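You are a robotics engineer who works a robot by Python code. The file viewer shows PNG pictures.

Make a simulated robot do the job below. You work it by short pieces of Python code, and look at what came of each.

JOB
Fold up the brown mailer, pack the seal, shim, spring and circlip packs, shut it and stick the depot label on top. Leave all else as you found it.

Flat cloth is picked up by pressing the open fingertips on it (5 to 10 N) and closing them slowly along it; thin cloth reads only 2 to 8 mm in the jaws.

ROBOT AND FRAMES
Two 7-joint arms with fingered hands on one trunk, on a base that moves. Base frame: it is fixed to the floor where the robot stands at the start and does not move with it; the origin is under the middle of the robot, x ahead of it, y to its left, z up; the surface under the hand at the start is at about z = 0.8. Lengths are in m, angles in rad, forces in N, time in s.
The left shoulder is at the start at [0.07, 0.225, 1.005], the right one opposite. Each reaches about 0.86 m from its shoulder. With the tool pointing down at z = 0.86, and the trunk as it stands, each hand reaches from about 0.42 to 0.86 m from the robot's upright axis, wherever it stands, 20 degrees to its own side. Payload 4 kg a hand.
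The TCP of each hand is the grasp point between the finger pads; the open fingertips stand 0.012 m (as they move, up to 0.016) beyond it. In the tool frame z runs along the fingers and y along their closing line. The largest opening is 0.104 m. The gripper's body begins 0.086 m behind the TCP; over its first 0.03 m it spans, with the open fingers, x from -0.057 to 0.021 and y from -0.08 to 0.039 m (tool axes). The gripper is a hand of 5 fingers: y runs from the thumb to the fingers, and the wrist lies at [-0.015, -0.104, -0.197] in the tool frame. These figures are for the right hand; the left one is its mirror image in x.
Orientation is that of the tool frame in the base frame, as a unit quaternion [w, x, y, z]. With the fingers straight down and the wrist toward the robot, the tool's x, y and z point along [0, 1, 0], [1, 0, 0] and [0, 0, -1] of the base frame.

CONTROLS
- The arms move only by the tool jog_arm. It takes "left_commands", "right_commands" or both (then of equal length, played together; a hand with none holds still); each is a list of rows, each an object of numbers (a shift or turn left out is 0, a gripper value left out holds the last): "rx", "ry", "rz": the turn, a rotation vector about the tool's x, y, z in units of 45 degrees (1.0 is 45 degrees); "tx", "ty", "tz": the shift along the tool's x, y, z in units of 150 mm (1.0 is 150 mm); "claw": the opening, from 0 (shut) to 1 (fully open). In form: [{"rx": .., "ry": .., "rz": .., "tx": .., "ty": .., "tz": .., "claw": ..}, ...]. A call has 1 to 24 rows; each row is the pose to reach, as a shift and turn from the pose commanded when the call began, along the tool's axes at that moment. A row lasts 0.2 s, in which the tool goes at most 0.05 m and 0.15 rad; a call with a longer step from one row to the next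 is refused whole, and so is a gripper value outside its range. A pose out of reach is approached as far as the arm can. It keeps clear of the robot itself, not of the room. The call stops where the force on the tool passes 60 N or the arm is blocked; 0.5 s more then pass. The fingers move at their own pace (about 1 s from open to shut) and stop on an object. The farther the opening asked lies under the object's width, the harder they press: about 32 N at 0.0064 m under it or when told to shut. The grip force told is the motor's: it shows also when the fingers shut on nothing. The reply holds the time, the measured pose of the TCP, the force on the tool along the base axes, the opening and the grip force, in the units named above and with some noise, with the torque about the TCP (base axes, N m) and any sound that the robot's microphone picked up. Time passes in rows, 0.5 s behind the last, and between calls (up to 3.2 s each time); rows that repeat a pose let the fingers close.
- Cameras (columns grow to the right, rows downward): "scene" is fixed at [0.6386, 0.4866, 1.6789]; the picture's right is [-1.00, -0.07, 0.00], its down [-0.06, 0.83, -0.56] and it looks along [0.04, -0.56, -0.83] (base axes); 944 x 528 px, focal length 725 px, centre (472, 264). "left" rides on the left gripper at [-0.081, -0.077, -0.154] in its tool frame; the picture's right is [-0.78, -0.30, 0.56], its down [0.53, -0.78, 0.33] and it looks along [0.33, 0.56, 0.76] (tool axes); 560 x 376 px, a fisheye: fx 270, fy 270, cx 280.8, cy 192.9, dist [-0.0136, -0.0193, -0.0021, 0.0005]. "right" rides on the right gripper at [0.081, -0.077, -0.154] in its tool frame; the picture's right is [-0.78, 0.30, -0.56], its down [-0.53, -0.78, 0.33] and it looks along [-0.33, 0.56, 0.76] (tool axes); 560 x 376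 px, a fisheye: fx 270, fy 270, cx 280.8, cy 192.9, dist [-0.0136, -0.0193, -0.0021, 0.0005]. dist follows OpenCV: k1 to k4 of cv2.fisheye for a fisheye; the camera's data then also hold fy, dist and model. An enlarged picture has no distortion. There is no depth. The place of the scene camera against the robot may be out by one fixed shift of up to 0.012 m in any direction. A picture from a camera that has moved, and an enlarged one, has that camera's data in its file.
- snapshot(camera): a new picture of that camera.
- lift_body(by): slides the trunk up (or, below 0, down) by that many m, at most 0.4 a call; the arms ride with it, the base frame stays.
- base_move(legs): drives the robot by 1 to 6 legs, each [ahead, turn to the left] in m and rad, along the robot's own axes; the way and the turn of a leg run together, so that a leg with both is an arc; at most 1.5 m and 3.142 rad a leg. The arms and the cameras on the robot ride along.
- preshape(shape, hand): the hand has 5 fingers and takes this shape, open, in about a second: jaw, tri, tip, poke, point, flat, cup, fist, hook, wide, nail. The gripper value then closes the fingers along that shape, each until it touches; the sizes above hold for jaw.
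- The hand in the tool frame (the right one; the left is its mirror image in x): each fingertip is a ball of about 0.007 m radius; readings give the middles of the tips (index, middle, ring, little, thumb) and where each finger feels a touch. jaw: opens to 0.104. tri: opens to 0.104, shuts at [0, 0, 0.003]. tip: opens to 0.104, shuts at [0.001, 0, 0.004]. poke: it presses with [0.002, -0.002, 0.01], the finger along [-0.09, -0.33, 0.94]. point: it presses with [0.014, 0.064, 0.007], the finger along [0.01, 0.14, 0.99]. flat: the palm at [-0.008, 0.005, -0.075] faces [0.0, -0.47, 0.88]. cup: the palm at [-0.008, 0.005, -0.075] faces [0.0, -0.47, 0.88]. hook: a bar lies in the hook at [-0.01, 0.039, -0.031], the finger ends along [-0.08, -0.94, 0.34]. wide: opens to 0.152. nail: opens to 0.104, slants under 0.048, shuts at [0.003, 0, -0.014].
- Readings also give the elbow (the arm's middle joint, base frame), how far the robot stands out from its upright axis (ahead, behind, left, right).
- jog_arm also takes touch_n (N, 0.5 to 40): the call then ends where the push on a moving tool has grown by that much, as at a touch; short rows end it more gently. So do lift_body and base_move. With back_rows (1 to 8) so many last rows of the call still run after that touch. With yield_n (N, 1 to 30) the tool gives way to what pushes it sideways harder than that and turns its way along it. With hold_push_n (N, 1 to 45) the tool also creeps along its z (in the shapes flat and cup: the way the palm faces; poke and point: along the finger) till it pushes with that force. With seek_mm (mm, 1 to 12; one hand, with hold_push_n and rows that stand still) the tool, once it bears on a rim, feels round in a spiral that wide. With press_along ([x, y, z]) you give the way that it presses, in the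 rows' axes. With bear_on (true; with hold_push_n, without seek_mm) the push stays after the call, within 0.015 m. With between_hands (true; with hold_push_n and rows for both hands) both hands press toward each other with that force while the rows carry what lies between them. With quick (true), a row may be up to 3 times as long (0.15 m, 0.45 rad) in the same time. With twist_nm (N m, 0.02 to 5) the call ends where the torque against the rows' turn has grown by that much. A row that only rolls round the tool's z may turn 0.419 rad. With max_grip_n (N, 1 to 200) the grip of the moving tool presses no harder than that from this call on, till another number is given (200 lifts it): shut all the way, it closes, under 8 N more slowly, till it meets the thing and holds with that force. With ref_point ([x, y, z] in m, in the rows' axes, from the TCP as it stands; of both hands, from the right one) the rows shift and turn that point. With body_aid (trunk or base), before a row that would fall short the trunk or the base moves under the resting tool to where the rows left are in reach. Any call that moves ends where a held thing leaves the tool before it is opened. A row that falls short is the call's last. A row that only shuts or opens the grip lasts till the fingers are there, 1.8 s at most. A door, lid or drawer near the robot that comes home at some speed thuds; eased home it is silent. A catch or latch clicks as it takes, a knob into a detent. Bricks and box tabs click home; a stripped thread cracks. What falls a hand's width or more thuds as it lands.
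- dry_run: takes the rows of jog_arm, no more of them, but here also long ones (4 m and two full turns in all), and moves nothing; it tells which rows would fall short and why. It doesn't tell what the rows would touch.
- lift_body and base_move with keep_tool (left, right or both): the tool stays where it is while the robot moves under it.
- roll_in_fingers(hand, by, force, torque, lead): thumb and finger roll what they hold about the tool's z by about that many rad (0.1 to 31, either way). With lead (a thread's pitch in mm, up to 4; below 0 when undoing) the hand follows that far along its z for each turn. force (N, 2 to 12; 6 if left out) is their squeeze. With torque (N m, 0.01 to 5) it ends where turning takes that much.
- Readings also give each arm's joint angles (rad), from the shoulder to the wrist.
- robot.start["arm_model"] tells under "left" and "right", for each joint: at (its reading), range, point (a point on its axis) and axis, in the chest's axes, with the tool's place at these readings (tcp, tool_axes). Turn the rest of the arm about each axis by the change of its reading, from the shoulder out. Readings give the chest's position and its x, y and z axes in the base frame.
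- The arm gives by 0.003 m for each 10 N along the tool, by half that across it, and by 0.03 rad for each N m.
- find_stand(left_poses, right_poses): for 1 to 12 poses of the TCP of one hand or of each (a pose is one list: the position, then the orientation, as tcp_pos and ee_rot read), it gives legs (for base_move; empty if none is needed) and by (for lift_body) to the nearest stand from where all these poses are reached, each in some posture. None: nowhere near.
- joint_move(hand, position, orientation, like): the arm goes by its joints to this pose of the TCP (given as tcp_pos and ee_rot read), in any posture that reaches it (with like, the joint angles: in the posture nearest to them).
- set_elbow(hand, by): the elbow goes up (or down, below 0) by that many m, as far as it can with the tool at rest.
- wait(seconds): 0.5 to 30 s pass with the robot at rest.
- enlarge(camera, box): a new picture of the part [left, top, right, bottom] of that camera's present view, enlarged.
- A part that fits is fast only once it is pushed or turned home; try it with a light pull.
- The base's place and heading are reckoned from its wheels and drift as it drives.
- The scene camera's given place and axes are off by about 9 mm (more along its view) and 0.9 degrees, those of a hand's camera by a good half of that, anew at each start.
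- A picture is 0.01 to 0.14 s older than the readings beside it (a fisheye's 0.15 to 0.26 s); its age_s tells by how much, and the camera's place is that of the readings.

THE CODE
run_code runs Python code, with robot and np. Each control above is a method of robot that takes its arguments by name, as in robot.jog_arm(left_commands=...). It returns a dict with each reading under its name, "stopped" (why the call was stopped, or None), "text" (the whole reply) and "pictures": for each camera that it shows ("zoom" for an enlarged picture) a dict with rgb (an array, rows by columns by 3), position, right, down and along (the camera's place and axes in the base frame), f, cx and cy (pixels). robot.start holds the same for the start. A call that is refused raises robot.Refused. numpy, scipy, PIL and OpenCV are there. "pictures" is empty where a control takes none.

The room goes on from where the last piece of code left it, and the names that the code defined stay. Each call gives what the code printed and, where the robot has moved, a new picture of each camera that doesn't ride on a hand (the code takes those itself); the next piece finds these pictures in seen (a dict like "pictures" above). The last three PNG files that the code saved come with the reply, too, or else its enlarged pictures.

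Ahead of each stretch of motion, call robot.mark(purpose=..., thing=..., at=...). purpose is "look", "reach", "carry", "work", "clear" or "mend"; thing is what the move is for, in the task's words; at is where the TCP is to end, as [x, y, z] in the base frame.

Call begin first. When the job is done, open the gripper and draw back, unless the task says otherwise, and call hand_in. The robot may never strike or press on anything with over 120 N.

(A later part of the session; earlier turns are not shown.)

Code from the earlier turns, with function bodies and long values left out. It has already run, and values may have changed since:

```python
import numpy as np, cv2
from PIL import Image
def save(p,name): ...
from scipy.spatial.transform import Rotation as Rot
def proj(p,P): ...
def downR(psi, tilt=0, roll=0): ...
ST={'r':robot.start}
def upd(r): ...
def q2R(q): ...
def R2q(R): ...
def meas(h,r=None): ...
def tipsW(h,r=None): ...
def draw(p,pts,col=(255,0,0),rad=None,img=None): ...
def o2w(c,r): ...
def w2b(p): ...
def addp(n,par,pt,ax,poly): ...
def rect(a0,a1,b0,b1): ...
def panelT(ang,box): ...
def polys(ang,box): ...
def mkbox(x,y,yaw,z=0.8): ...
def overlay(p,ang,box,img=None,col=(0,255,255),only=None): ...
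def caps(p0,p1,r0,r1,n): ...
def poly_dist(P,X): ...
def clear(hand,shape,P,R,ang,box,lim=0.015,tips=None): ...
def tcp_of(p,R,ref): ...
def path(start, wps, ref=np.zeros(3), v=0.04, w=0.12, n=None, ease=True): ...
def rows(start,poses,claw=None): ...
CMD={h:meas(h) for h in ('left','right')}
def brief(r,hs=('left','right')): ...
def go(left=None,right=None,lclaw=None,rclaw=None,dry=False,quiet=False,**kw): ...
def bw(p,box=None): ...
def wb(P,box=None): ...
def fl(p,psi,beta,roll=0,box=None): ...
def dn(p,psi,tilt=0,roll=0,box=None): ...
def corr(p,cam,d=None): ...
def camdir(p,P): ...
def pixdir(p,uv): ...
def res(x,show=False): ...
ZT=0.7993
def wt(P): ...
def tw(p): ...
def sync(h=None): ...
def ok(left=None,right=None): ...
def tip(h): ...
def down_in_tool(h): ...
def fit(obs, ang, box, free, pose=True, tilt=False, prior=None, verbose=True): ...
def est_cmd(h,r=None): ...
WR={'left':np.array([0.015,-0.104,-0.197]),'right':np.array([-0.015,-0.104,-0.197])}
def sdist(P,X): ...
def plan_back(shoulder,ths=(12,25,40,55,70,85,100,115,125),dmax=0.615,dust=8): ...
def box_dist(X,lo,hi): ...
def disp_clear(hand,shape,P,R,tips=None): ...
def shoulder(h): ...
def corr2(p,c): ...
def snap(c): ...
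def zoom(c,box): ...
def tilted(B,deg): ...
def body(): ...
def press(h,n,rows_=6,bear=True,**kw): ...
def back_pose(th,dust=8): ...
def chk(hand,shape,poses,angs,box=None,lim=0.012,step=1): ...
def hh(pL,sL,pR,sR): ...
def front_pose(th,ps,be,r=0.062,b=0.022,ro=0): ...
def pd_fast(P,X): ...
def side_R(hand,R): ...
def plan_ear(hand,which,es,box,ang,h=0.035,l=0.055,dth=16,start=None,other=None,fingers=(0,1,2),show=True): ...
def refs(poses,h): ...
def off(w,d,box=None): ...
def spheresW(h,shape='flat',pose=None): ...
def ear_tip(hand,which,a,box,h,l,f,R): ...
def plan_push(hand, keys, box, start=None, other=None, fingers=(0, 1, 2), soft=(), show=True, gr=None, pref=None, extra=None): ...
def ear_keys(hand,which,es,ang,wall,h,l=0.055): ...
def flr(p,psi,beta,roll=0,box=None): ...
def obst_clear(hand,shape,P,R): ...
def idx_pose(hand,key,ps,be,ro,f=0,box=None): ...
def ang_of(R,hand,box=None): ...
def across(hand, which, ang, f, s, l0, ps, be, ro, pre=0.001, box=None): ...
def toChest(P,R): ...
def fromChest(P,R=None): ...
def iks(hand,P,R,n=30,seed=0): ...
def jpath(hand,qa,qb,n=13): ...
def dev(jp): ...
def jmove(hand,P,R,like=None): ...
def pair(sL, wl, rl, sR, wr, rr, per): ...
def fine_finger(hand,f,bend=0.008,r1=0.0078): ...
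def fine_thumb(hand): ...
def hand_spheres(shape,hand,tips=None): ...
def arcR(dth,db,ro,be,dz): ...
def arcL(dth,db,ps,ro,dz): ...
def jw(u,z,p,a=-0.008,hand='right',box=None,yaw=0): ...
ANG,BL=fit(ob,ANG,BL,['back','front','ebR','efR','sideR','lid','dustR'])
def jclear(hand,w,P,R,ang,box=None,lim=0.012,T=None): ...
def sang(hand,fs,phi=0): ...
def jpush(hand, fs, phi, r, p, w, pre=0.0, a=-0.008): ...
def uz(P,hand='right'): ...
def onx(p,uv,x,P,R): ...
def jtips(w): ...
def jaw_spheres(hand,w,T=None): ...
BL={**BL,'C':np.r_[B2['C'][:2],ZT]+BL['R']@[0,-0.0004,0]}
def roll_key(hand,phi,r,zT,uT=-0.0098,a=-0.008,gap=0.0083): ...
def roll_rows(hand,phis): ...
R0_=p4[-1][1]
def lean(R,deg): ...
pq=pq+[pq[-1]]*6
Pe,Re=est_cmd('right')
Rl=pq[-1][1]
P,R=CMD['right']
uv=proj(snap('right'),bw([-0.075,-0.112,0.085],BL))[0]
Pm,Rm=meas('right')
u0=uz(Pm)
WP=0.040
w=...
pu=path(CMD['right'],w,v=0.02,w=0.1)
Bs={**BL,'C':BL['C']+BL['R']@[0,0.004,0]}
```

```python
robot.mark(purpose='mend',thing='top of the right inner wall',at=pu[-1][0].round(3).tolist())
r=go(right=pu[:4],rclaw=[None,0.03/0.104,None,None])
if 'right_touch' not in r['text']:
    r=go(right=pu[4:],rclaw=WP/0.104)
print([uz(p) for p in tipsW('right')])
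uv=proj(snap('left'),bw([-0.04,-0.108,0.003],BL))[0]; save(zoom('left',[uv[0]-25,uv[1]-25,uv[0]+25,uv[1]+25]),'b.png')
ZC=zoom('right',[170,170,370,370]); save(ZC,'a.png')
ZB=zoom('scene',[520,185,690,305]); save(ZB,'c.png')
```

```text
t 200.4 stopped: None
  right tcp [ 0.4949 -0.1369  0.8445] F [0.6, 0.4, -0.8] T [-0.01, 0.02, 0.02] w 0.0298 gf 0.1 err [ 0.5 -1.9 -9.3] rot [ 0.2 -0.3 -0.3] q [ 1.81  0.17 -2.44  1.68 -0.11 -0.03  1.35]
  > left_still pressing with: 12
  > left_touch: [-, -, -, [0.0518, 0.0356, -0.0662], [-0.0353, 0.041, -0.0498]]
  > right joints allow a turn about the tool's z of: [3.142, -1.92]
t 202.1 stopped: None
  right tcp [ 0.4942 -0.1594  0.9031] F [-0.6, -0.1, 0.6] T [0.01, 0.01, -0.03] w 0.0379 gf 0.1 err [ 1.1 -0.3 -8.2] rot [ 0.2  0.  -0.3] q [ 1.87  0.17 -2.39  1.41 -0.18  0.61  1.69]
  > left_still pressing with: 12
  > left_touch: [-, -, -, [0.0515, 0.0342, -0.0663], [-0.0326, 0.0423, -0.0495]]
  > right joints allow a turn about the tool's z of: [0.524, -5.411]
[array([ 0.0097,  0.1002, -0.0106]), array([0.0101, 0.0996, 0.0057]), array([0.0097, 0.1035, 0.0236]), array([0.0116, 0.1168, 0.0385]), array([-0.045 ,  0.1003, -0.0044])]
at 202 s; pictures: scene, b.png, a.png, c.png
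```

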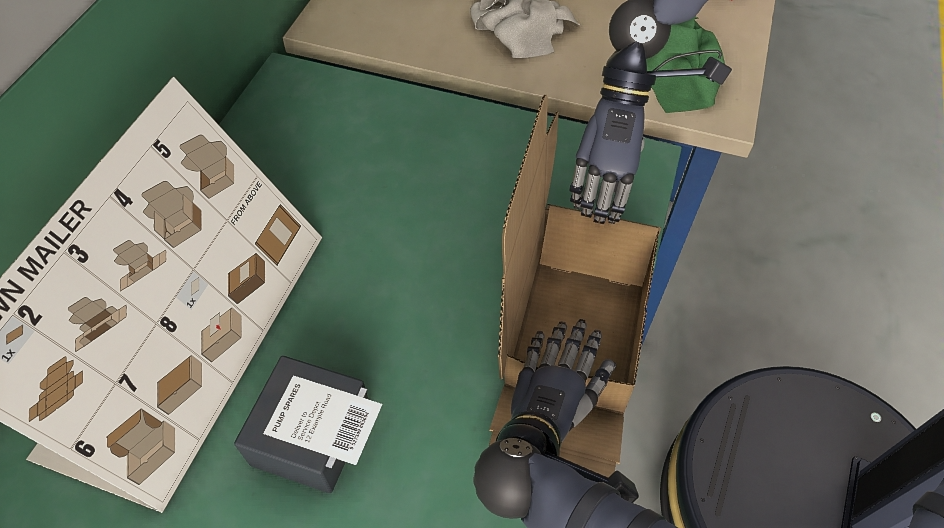

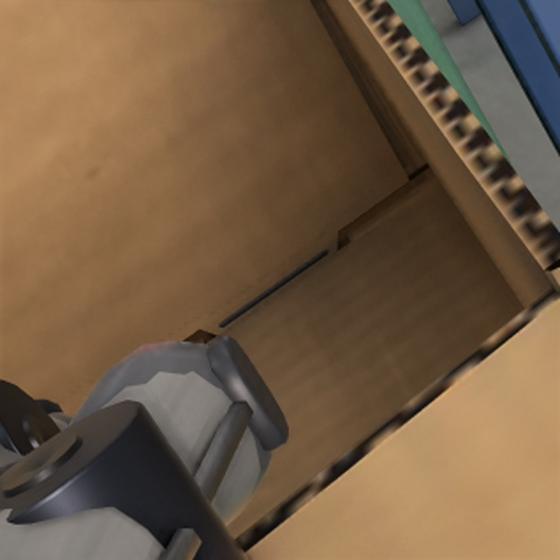

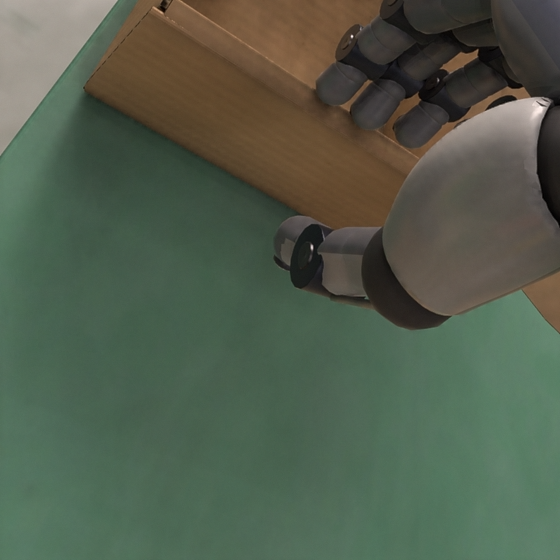

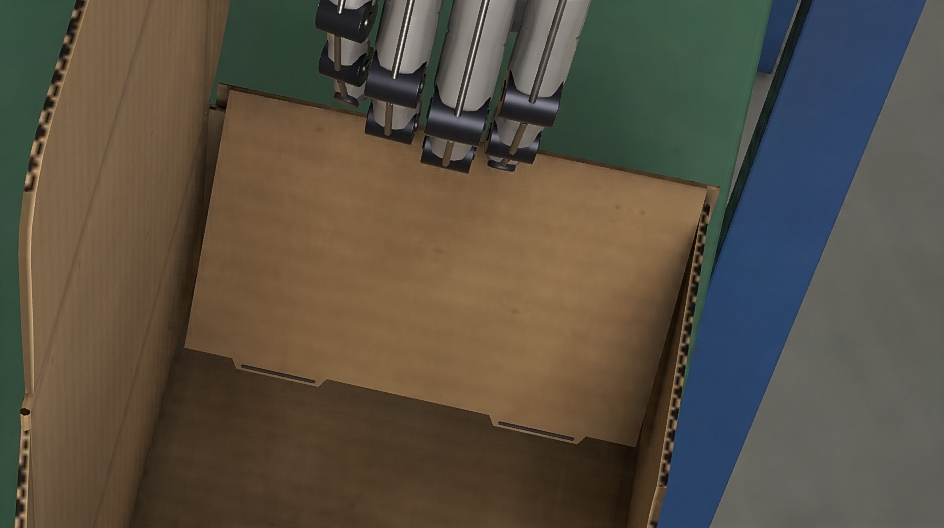

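```python
r=upd(robot.wait(seconds=0.5)); sync('right')
ZB=zoom('scene',[520,185,690,305]); save(ZB,'a.png')
uv=proj(snap('right'),bw([-0.075,-0.110,0.086],BL))[0]; Zr=zoom('right',[uv[0]-26,uv[1]-26,uv[0]+26,uv[1]+26]); save(Zr,'b.png')
ZL_=zoom('left',[190,30,320,140]); save(ZL_,'c.png'); print(wb(Zr['position'],BL))
```

```text
[-0.0931 -0.221   0.2561]
at 203 s; pictures: scene, a.png, b.png, c.png
```

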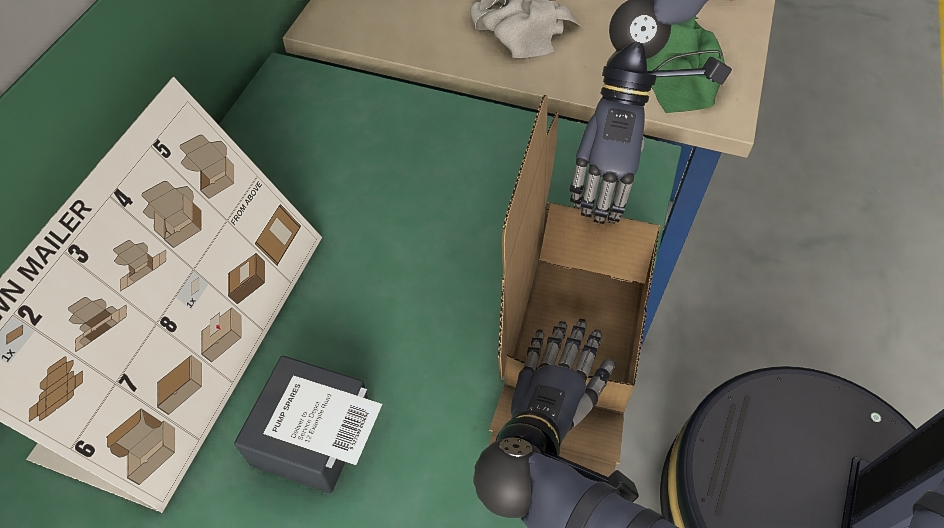

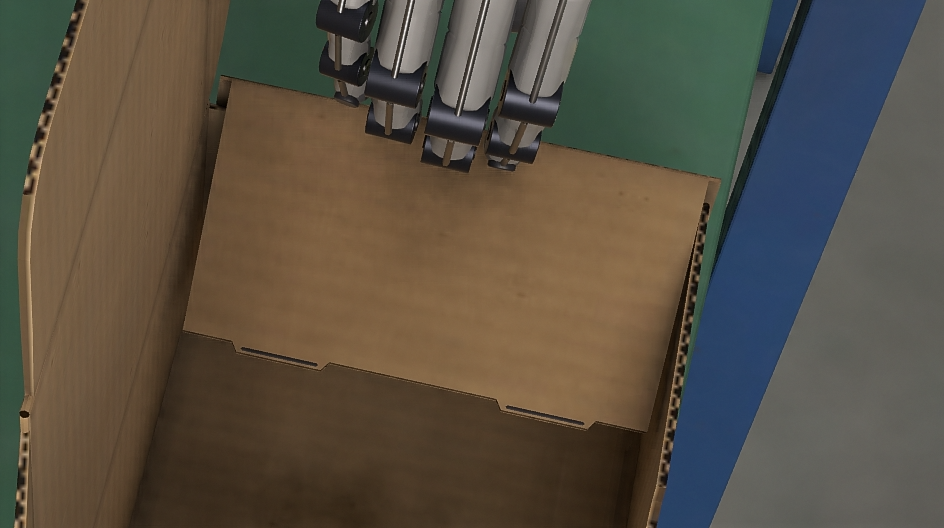

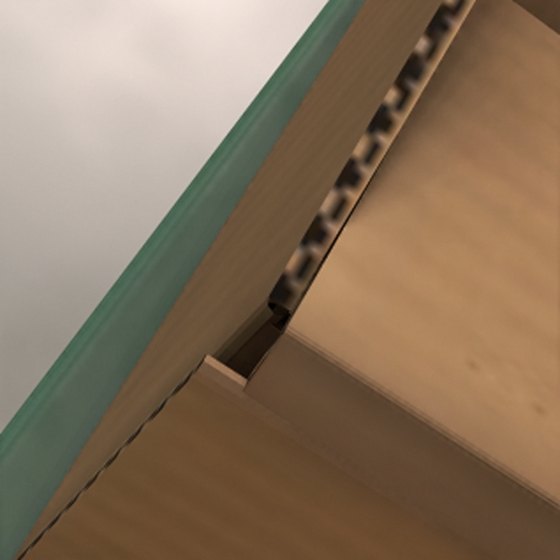

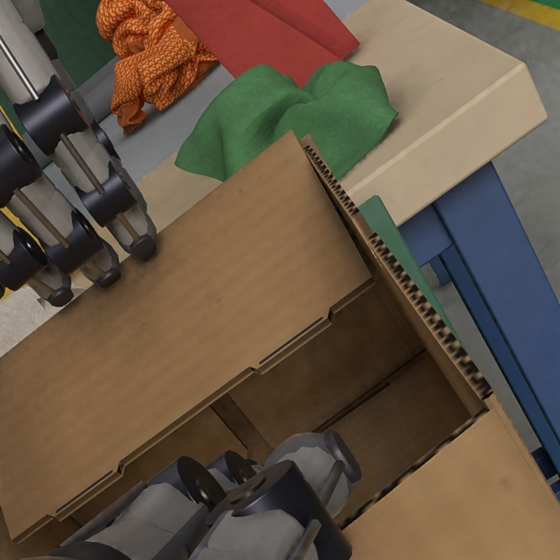

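```python
ZB=zoom('scene',[520,185,690,305]); save(ZB,'a.png'); ZA=zoom('scene',[470,90,770,420]); save(ZA,'b.png'); ZC=zoom('right',[150,130,370,370]); save(ZC,'c.png')
r=ST['r']; P,R=meas('left'); print([wb(P+R@np.array(t),BL).round(4) for t in ([0.052,0.035,-0.066],[-0.034,0.0415,-0.0497])])
```

```text
[array([0.0497, 0.1216, 0.0843]), array([-0.0379,  0.1172,  0.081 ])]
at 203 s; pictures: a.png, b.png, c.png
```

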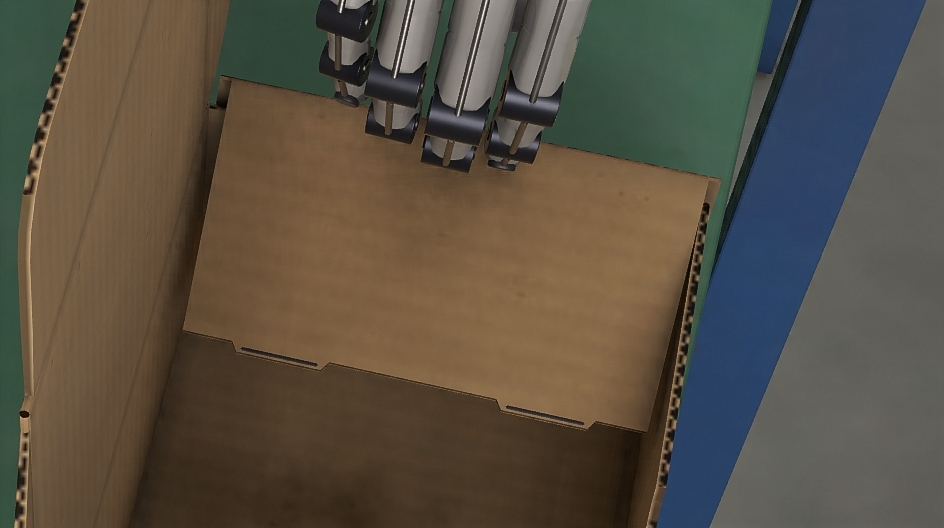

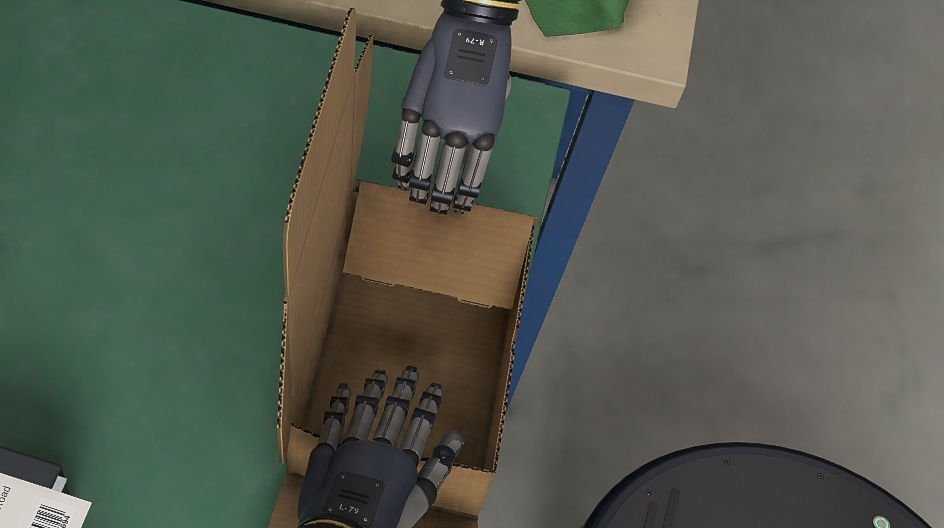

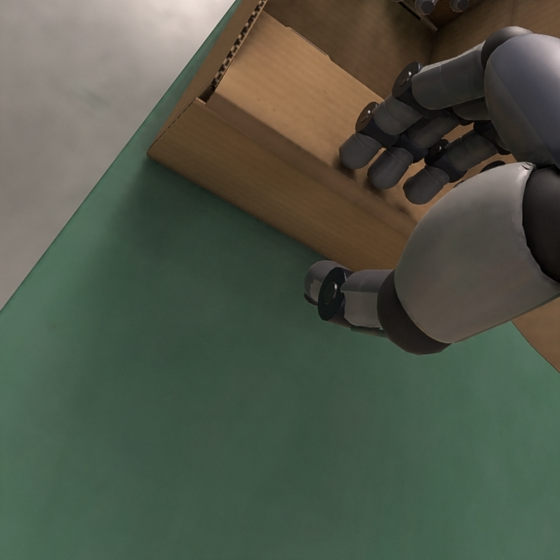

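```python
ZL_=zoom('left',[190,150,340,290]); save(ZL_,'a.png')
ob=[(ZB,'front',(-0.1605,-0.1165,.0015),(706,205)),(ZA,'front',(-0.1605,0.1165,.0015),(495,470)),(ZB,'ebR',(0.1594,-0.1155,.0015),(211,106)),(ZA,'ebL',(0.1594,0.1155,.0015),(292,425)),
(ZB,'inR',(0.0707,-0.2893,0),(184,329)),(ZB,'inR',(-0.0707,-0.2893,0),(647,431)),(ZB,'inR',(0.0742,-0.2087,0),(232,80)),(ZB,'inR',(-0.0742,-0.2087,0),(709,179)),(ZB,'sideR',(0.0787,-0.2022,.0015),(221,77)),(ZB,'sideR',(-0.0787,-0.2022,.0015),(719,180)),
(ZA,'dustR',(0.2779,-0.1813,.0015),(372,37)),(ZA,'lid',(0.3113,-0.1076,.0015),(355,69)),(ZA,'lid',(0.3113,0.1076,.0015),(285,301)),(ZA,'sideL',(0.0787,0.1185,.003),(287,473)),(ZA,'sideL',(-0.0787,0.1185,.003),(478,514)),
(ZC,'sideR',(-0.0787,-0.1185,0),(147,154)),(ZC,'sideR',(-0.0787,-0.2022,0),(197,97))]
A2,B2=fit(ob,{**ANG,'sideR':87,'stripR':48,'inR':70},{**BL,'C':BL['C']+BL['R']@[0,0.003,0]},['back','front','sideR','stripR','inR','lid'])
print(wb(B2['C'],BL))
Image.fromarray(overlay(ZA,A2,B2,only=['base','front','back','lid','inR','sideR'])).save('b.png')
Zb=zoom('scene',[490,335,570,400]); save(Zb,'c.png')
```

```text
fit [  0.5264  -0.0251 -11.2084  90.0506  91.5631  86.1796  45.2701  71.573   -4.7292] ['back', 'front', 'sideR', 'stripR', 'inR', 'lid'] res mm [0.3 1.1 0.8 1.7 0.4 1.  0.3 0.5 2.1 2.  0.2 1.7 0.8 2.3 2.9 1.6 3.1] table [0.0792 0.3748 0.    ]
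[-0.0002  0.0024  0.    ]
at 203 s; pictures: a.png, b.png, c.png
```

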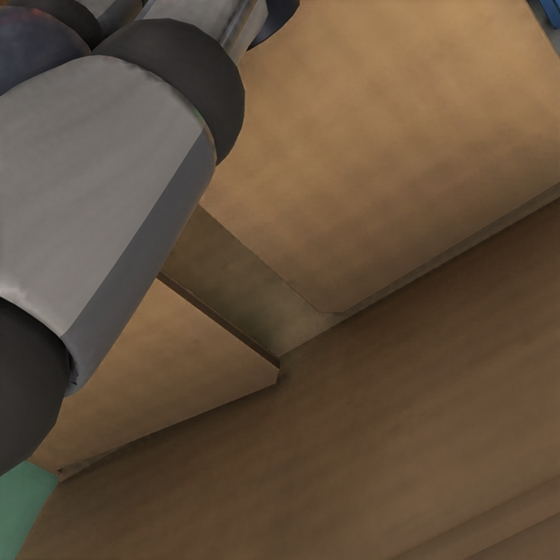

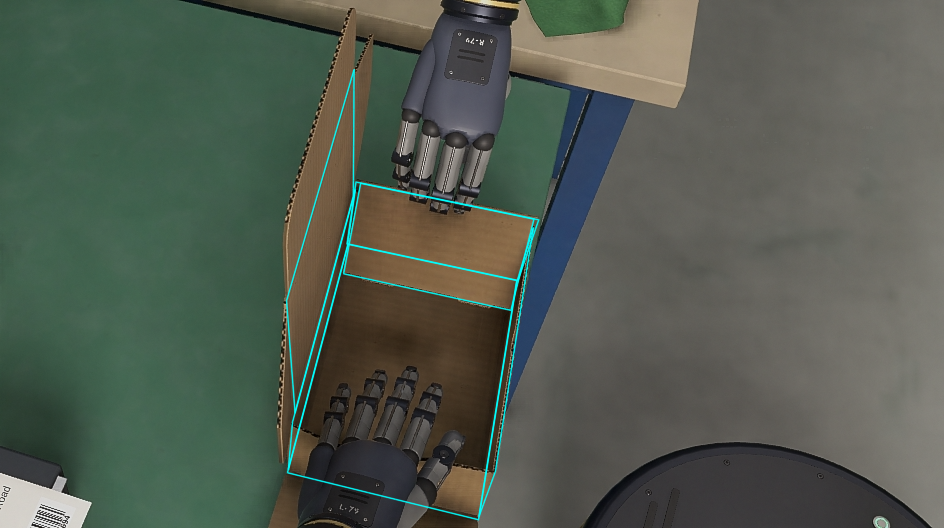

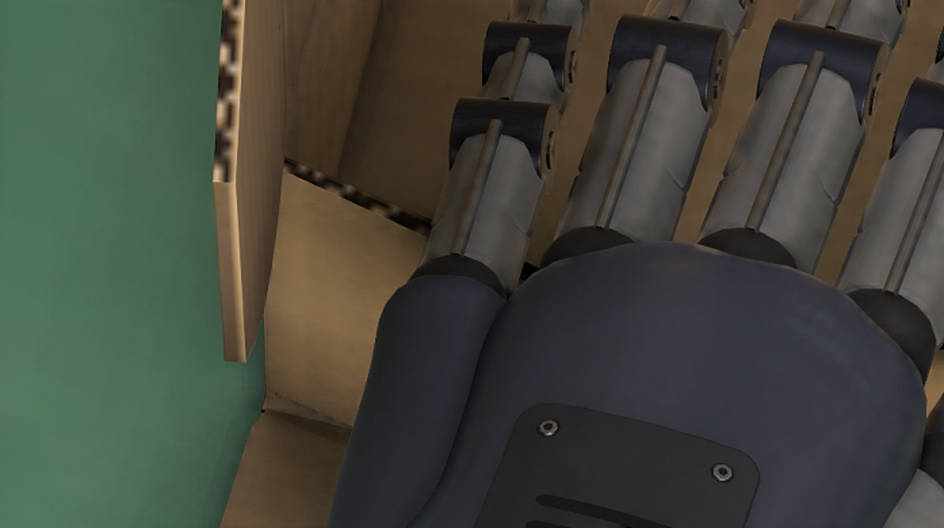

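```python
ANG,BL=A2,B2; BL['C'][2]=ZT
print(uz(CMD['right'][0]))
kk=[roll_key('right',ph,r_,zT,uT=uT) for ph,r_,zT,uT in [(110,0.043,0.052,-0.014),(120,0.042,0.050,-0.0115),(130,0.0415,0.049,-0.0105),(140,0.041,0.048,-0.0105),(149,0.040,0.048,-0.0105),(157,0.039,0.048,-0.0105),(165,0.0385,0.048,-0.0105),(172,0.038,0.048,-0.0105),(180,0.038,0.047,-0.0098)]]
print([(round(w_,4),round(p_)) for _,w_,p_ in kk])
pa=path(CMD['right'],[jw(-0.002,0.098,76),kk[0][0]],v=0.02,w=0.1); print(len(pa))
for i,p in enumerate(pa): print(i,uz(p[0]),jclear('right',kk[0][1] if i else 0.045,*p,ANG,lim=0.008))
pr=pa+[k[0] for k in kk[1:]]+[kk[-1][0]]*3; cl=[kk[0][1]]*len(pa)+[k[1] for k in kk[1:-1]]+[0]*4
print(ok(right=pr),np.round(cl,4))
```

```text
[-0.0198  0.1039 -0.0056]
[(np.float64(0.0534), 64), (np.float64(0.0467), 67), (np.float64(0.0407), 71), (np.float64(0.0351), 75), (np.float64(0.0294), 79), (np.float64(0.0242), 82), (np.float64(0.0191), 85), (np.float64(0.0145), 88), (np.float64(0.0086), 90)]
7
0 [-0.0176  0.1038 -0.006 ] {'inR': 'middle 7'}
1 [-0.0122  0.1025 -0.0068] {}
2 [-0.0063  0.1002 -0.0075] {}
3 [-0.0001  0.0967 -0.0082] {}
4 [ 0.0064  0.0881 -0.0083] {}
5 [ 0.0131  0.0757 -0.0081] {'sideR': 'thumb 5', 'inR': 'middle 7'}
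6 [ 0.0159  0.07   -0.008 ] {'sideR': 'thumb 2', 'inR': 'middle 3'}
True [0.0534 0.0534 0.0534 0.0534 0.0534 0.0534 0.0534 0.0467 0.0407 0.0351 0.0294 0.0242 0.0191 0.0145 0.     0.     0.     0.    ]
at 203 s; pictures: scene
```

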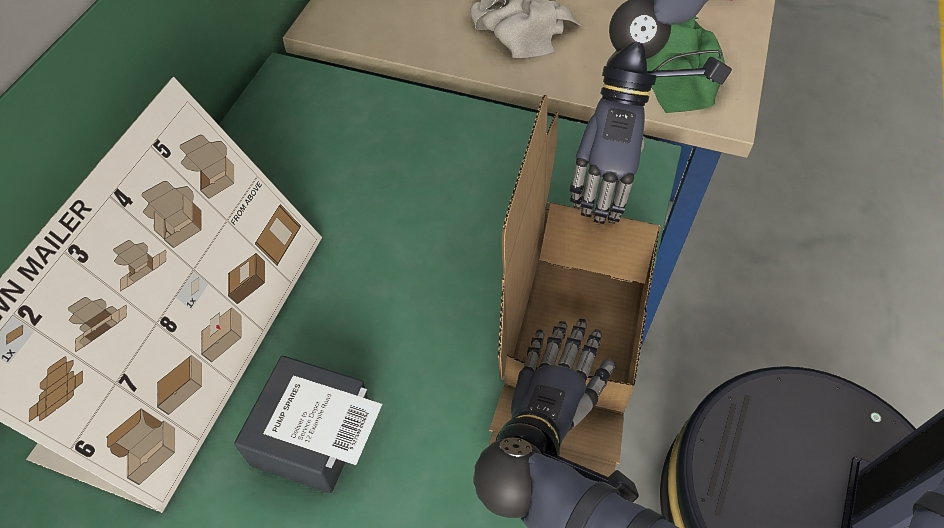

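```python
robot.mark(purpose='mend',thing='right inner wall of the mailer',at=pr[-1][0].round(3).tolist())
r=go(right=pr,rclaw=np.array(cl)/0.104,max_grip_n=22)
print([uz(p) for p in tipsW('right')]); brief(r,('left',))
def look_tabs():
    uv=proj(snap('left'),bw([-0.04,-0.110,0.003],BL))[0]; a=zoom('left',[uv[0]-25,uv[1]-25,uv[0]+25,uv[1]+25]); b=zoom('scene',[550,235,650,285]); return a,b
a_,b_=look_tabs(); save(a_,'a.png'); save(b_,'b.png')
```

```text
t 207.6 stopped: None
  right tcp [ 0.4962 -0.1398  0.8483] F [-0.9, -3.5, 0.3] T [0.0, 0.04, 0.02] w 0.0114 gf 22.0 err [ 0.2 -2.4 -1.4] rot [ 0.1 -0.1  0.2] q [ 1.68  0.16 -2.28  1.32 -0.42  0.58  1.79]
  > left_mean force: [-1.24, -1.5, 11.86]
  > left_still pressing with: 12
  > left_touch: [-, -, -, [0.0521, 0.034, -0.0665], [-0.0293, 0.0361, -0.0536]]
  > right_mean force: [-0.33, -0.43, 0.11]
  > right_touch: [[0.0064, 0.0073, 0.0042], [-0.0111, 0.0076, 0.0033], -, [-0.0412, 0.0067, -0.0124], [0.001, -0.0015, 0.0009]]
  > right joints allow a turn about the tool's z of: [0.524, -1.396]
[array([ 0.0123,  0.0455, -0.0133]), array([0.0132, 0.0459, 0.0034]), array([0.0147, 0.0507, 0.0207]), array([0.0129, 0.0611, 0.0349]), array([-0.0065,  0.0479, -0.008 ])]
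t 207.6 stopped: None
  left tcp [0.5464 0.1149 0.8155] F [-2.1, 0.0, 9.8] T [-0.24, 0.1, -0.02] w 0.0959 gf 0.0 err [ 0.2 -0.2 -0.2] rot [-0.6 -0.4 -0.3] q [ 0.87  1.07 -1.24  1.32 -0.82  1.18  1.57]
  > left_mean force: [-1.24, -1.5, 11.86]
  > left_still pressing with: 12
  > left_touch: [-, -, -, [0.0521, 0.034, -0.0665], [-0.0293, 0.0361, -0.0536]]
  > right_mean force: [-0.33, -0.43, 0.11]
  > right_touch: [[0.0064, 0.0073, 0.0042], [-0.0111, 0.0076, 0.0033], -, [-0.0412, 0.0067, -0.0124], [0.001, -0.0015, 0.0009]]
  > right joints allow a turn about the tool's z of: [0.524, -1.396]
at 208 s; pictures: scene, a.png, b.png
```

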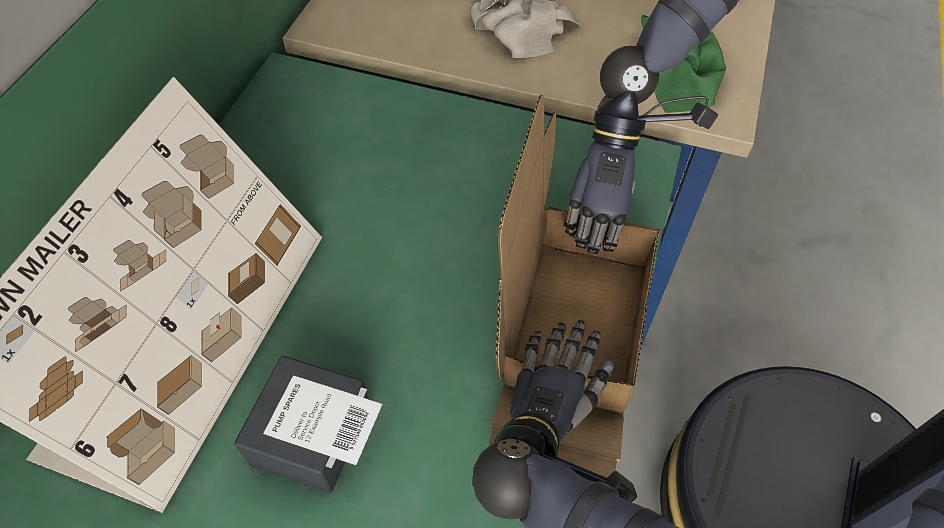

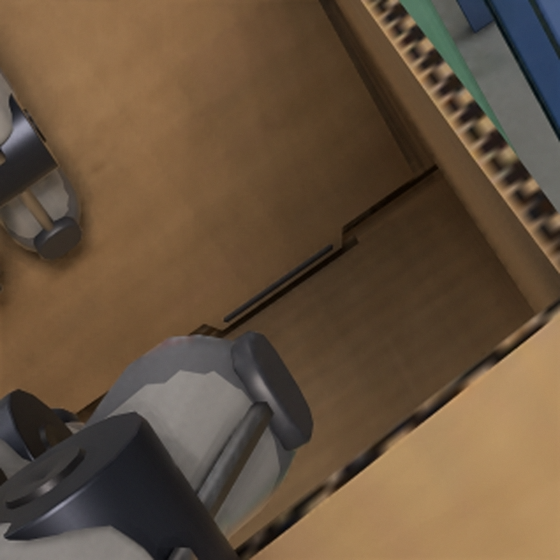

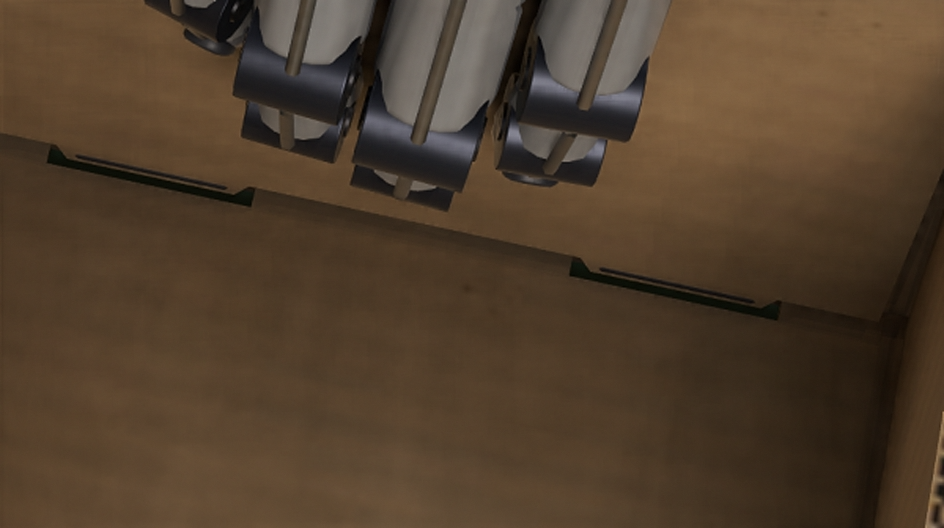

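```python
save(zoom('left',[170,70,390,290]),'a.png'); save(zoom('scene',[495,330,655,430]),'b.png')
uv=proj(snap('right'),bw([-0.075,-0.112,0.085],BL))[0]; save(zoom('right',[uv[0]-20,uv[1]-20,uv[0]+20,uv[1]+20]),'c.png')
print(ST['r']['left_fingertips'])
```

```text
[[-0.0127, 0.0957, -0.0248], [0.0102, 0.1064, -0.0189], [0.0331, 0.096, -0.0243], [0.055, 0.0766, -0.0377], [-0.0366, 0.0578, -0.0478]]
at 208 s; pictures: a.png, b.png, c.png
```

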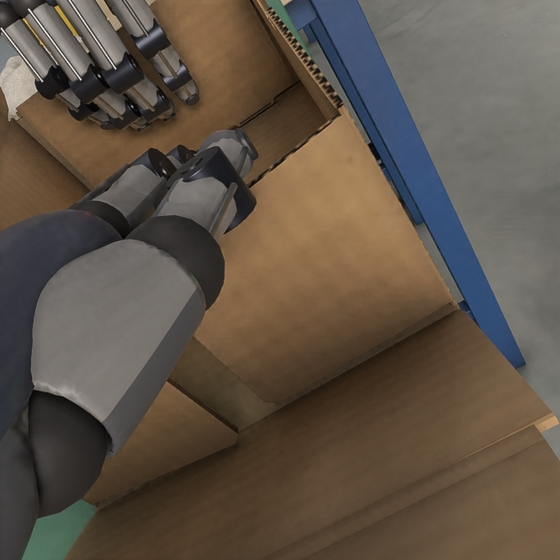

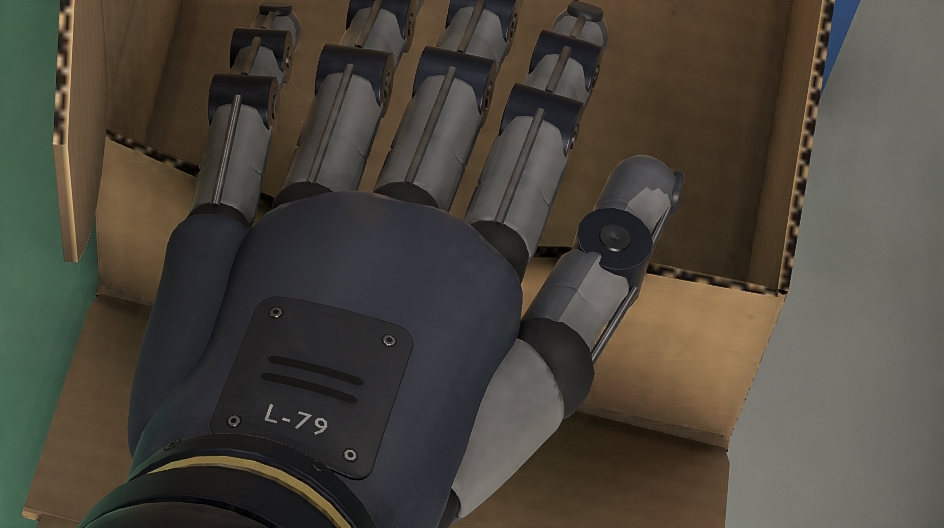

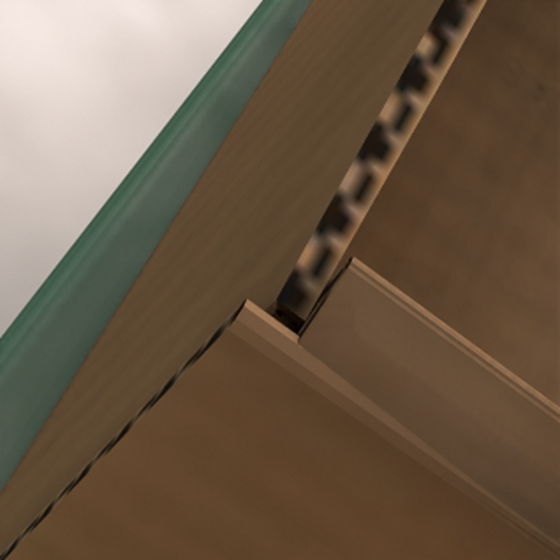

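```python
P,R=CMD['right']; dz=lambda d:(P+[0,0,-d],R)
robot.mark(purpose='work',thing='right inner wall tabs into their slots',at=dz(0.005)[0].round(3).tolist())
r=go(right=[dz(0.001),dz(0.002),dz(0.0035),dz(0.005),dz(0.005)],rclaw=0,max_grip_n=4)
print([uz(p) for p in tipsW('right')])
a_,b_=look_tabs(); save(a_,'a.png'); save(b_,'b.png')
```

```text
t 209.6 stopped: None
  right tcp [ 0.4958 -0.1363  0.8424] F [1.7, -0.1, 2.4] T [-0.01, 0.02, 0.09] w 0.0115 gf 4.1 err [-0.2  1.1 -2.3] rot [ 0.1 -0.3  0.4] q [ 1.64  0.18 -2.22  1.32 -0.54  0.59  1.87]
  > left_still pressing with: 12
  > left_touch: [-, -, -, [0.051, 0.0309, -0.0651], [-0.0309, 0.0377, -0.0511]]
  > right_touch: [[0.0061, 0.0058, 0.0036], [-0.0111, 0.0056, 0.0033], [-0.0285, 0.0047, 0.0007], [-0.0429, 0.0046, -0.0122], [-0.0001, -0.0026, 0.0027]]
  > right joints allow a turn about the tool's z of: [0.524, -1.396]
[array([ 0.0156,  0.0396, -0.0145]), array([0.0156, 0.0396, 0.0026]), array([0.0157, 0.0434, 0.0191]), array([0.0148, 0.0556, 0.0339]), array([-0.007 ,  0.0406, -0.0077])]
at 210 s; pictures: scene, a.png, b.png
```

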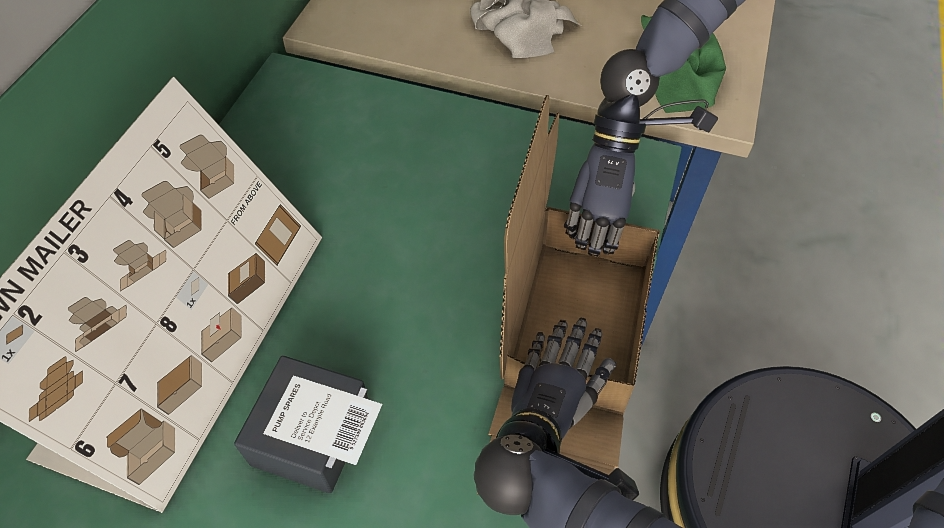

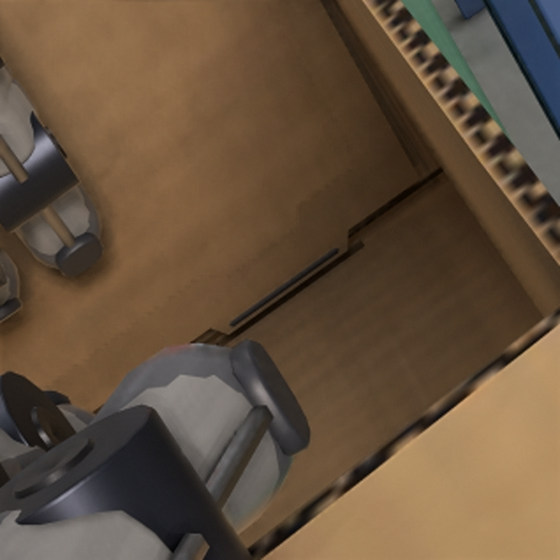

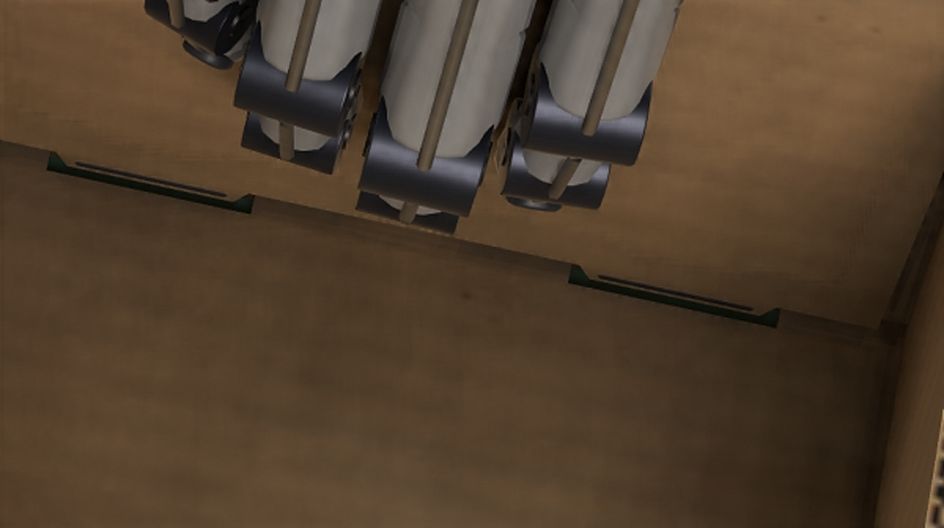

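```python
Pm,Rm=meas('right'); R0_=CMD['right'][1]; CMD['right']=(np.r_[CMD['right'][0][:2],Pm[2]+0.0005],R0_)
Rl=lean(R0_,36); tgt=(jw(0.003,0.031,90,a=0.002)[0],Rl)
pl_=path(CMD['right'],[tgt],w=0.11); print(len(pl_),ok(right=pl_))
robot.mark(purpose='work',thing='top of the right inner wall',at=pl_[-1][0].round(3).tolist())
r=go(right=pl_,rclaw=0,max_grip_n=5,quiet=True)
P,R=CMD['right']
r=go(right=[(P,R)]*7,hold_push_n=42,press_along=down_in_tool('right'))
print([uz(p) for p in tipsW('right')])
a_,b_=look_tabs(); save(a_,'a.png'); save(b_,'b.png')
uv=proj(snap('right'),bw([-0.075,-0.112,0.085],BL))[0]; save(zoom('right',[uv[0]-40,uv[1]-30,uv[0]+50,uv[1]+60]),'c.png')
```

```text
8 True
t 214.2 stopped: None
  right tcp [ 0.5066 -0.1354  0.8215] F [-3.2, 2.1, 39.0] T [0.01, 1.87, -0.29] w 0.0095 gf 4.3 err [0. 0. 0.] rot [0. 0. 0.] q [ 1.77  0.09 -2.54  1.69 -0.57 -0.31  1.71]
  > left_mean force: [1.35, -2.85, 11.27]
  > left_still pressing with: 12
  > left_touch: [-, -, -, [0.0513, 0.0303, -0.0658], [-0.031, 0.0373, -0.0502]]
  > right_mean force: [-2.25, 1.82, 29.18]
  > right_touch: [[0.0049, 0.0041, 0.0031], -, [-0.0276, 0.0044, -0.0009], [-0.0425, 0.0042, -0.0117], [-0.0017, -0.006, 0.0017]]
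  > right joints allow a turn about the tool's z of: [3.665, -2.094]
[array([ 0.0168,  0.0178, -0.0009]), array([0.0172, 0.0259, 0.0132]), array([0.0161, 0.0379, 0.0237]), array([0.0163, 0.0565, 0.0313]), array([-0.0052,  0.0215,  0.0046])]
at 214 s; pictures: scene, a.png, b.png, c.png
```

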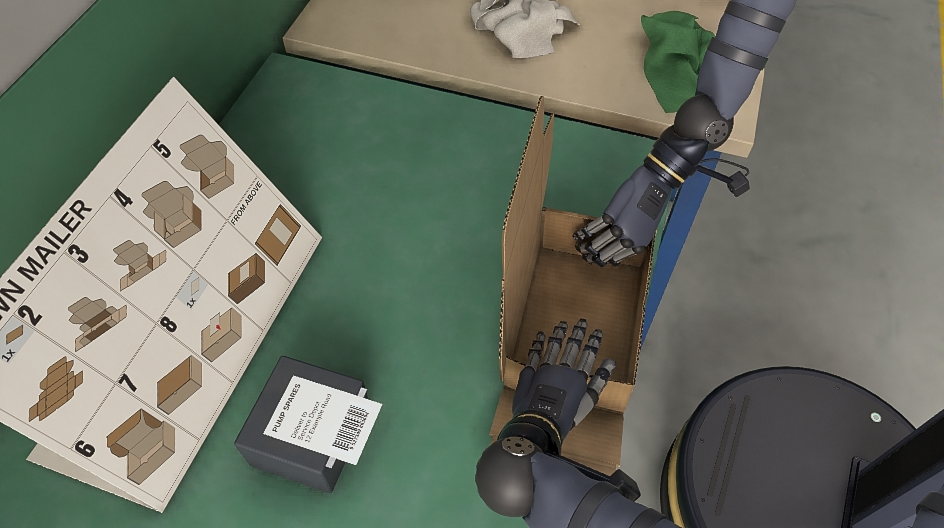

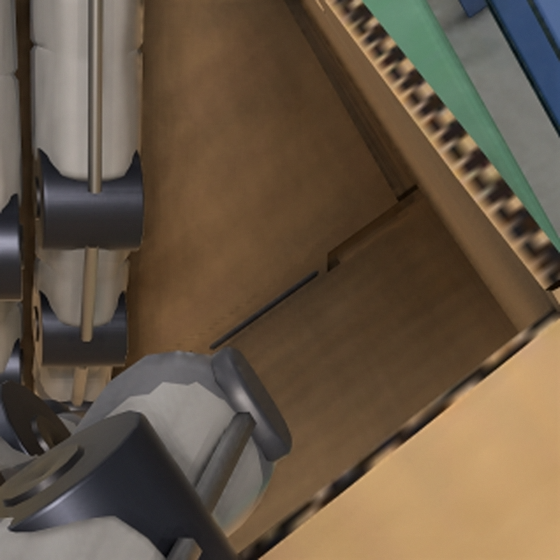

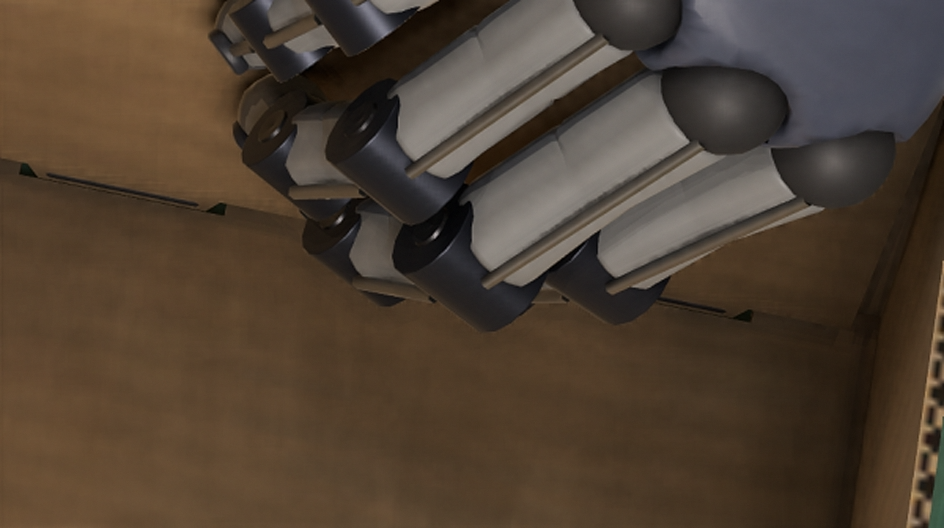

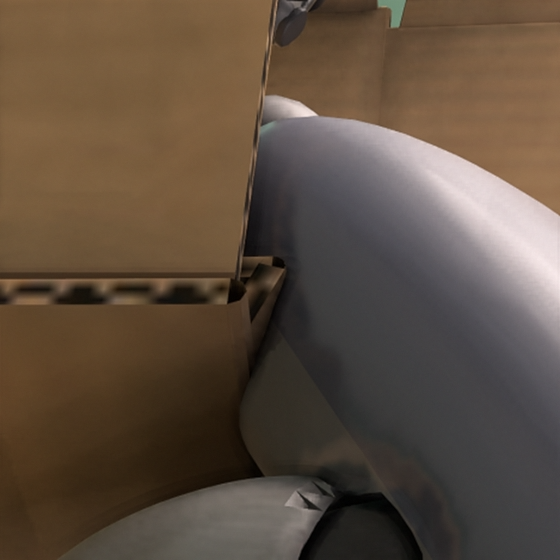

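```python
Pe,Re=est_cmd('right'); CMD['right']=(np.r_[pl_[-1][0][:2],Pe[2]-0.004],Rl); P,R=CMD['right']
pv=np.array([0.0125,0.0,-0.0853]); c0=P+R@pv
def tiltin(R,deg,hand='right'): return BL['R']@Rot.from_euler('x',-deg if hand=='right' else deg,degrees=True).as_matrix()@BL['R'].T@R
Rt=tiltin(lean(R0_,40),16)
pq=[(P,R)]+path(CMD['right'],[(c0,Rt)],pv,n=5); pq+=[pq[-1]]*4
print(uz(pq[-1][0]),uz(pq[-1][0]+Rt@WR['right']),uz(P+R@WR['right']))
robot.mark(purpose='work',thing='top of the right inner wall',at=pq[-1][0].round(3).tolist())
if ok(right=pq): r=go(right=pq,rclaw=0.046/0.104,hold_push_n=42,press_along=down_in_tool('right'))
print([uz(p) for p in tipsW('right')])
a_,b_=look_tabs(); save(a_,'a.png'); save(b_,'b.png')
uv=proj(snap('right'),bw([-0.075,-0.112,0.085],BL))[0]; save(zoom('right',[uv[0]-40,uv[1]-30,uv[0]+50,uv[1]+60]),'c.png')
```

```text
[-0.0128  0.0145  0.0062] [-0.0703  0.1973 -0.1084] [-0.1026  0.1756 -0.1012]
t 217.7 stopped: None
  right tcp [ 0.5095 -0.1454  0.8247] F [2.4, 14.0, 41.2] T [0.91, 0.9, -0.3] w 0.0455 gf 0.1 err [0. 0. 0.] rot [0. 0. 0.] q [ 1.82 -0.01 -2.55  1.72  0.07 -0.38  1.03]
  > left_mean force: [-0.17, -4.16, 12.62]
  > left_still pressing with: 12
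  > left_touch: [-, -, -, [0.0509, 0.0304, -0.065], [-0.0313, 0.0424, -0.0486]]
  > right_mean force: [1.79, 13.8, 39.69]
  > right_touch: [[0.0084, 0.0309, 0.0118], -, -, -, -]
  > right joints allow a turn about the tool's z of: [3.142, -0.175]
[array([0.0244, 0.0134, 0.0058]), array([0.0275, 0.0222, 0.0165]), array([0.0306, 0.0348, 0.0272]), array([0.037 , 0.053 , 0.0329]), array([-0.0326,  0.0311,  0.0089])]
at 218 s; pictures: scene, a.png, b.png, c.png
```

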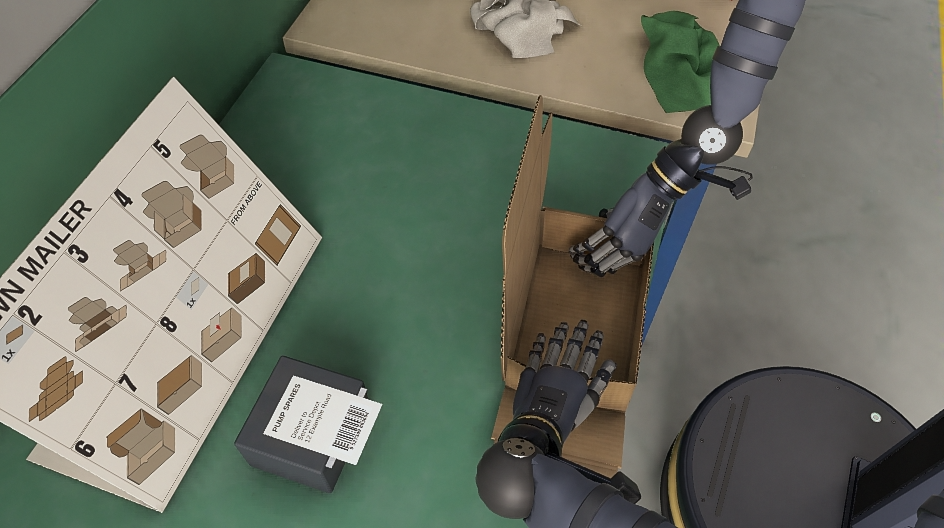

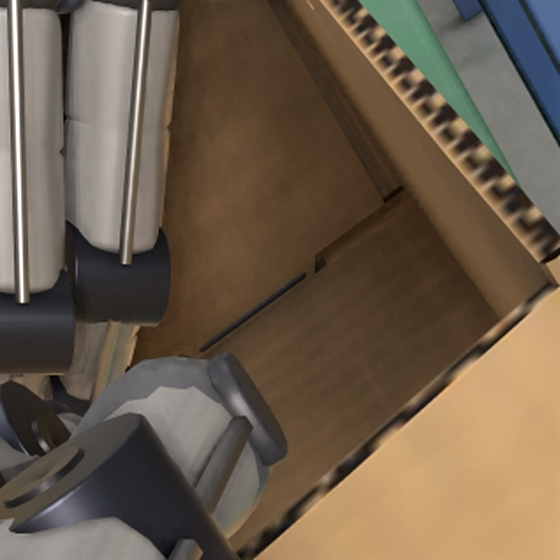

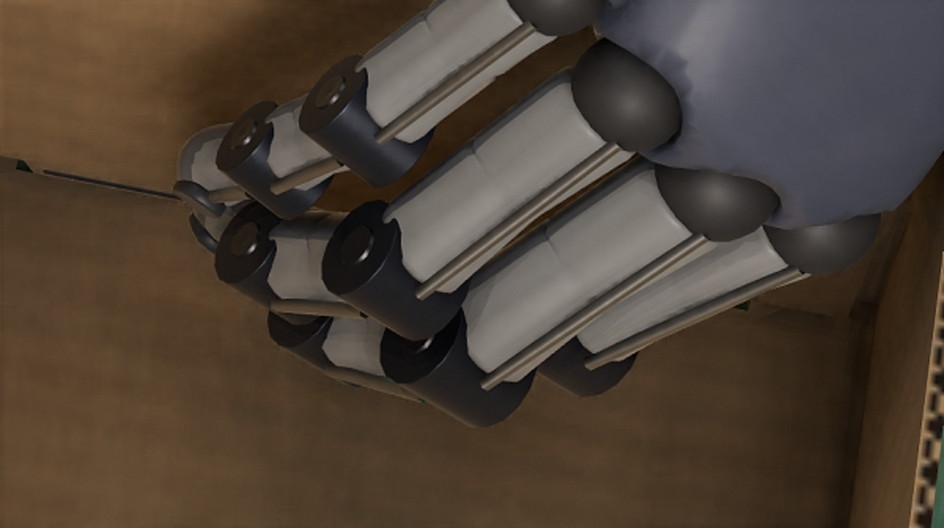

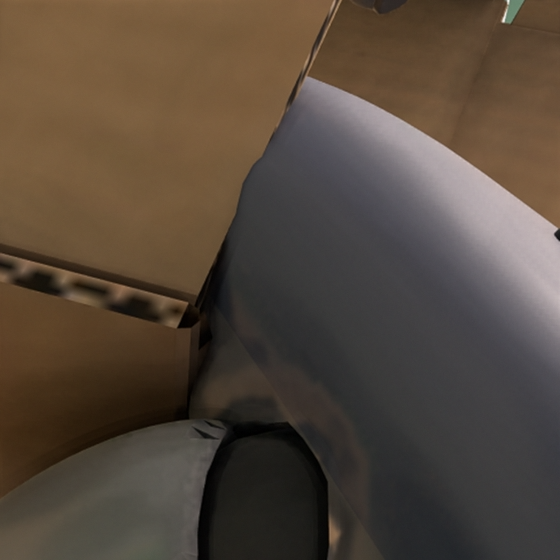

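```python
ZB=zoom('scene',[520,185,690,305]); save(ZB,'a.png'); ZA=zoom('scene',[470,90,770,420]); save(ZA,'b.png'); Zt=zoom('scene',[525,195,605,265]); save(Zt,'c.png')
```

```text
at 218 s; pictures: a.png, b.png, c.png
```

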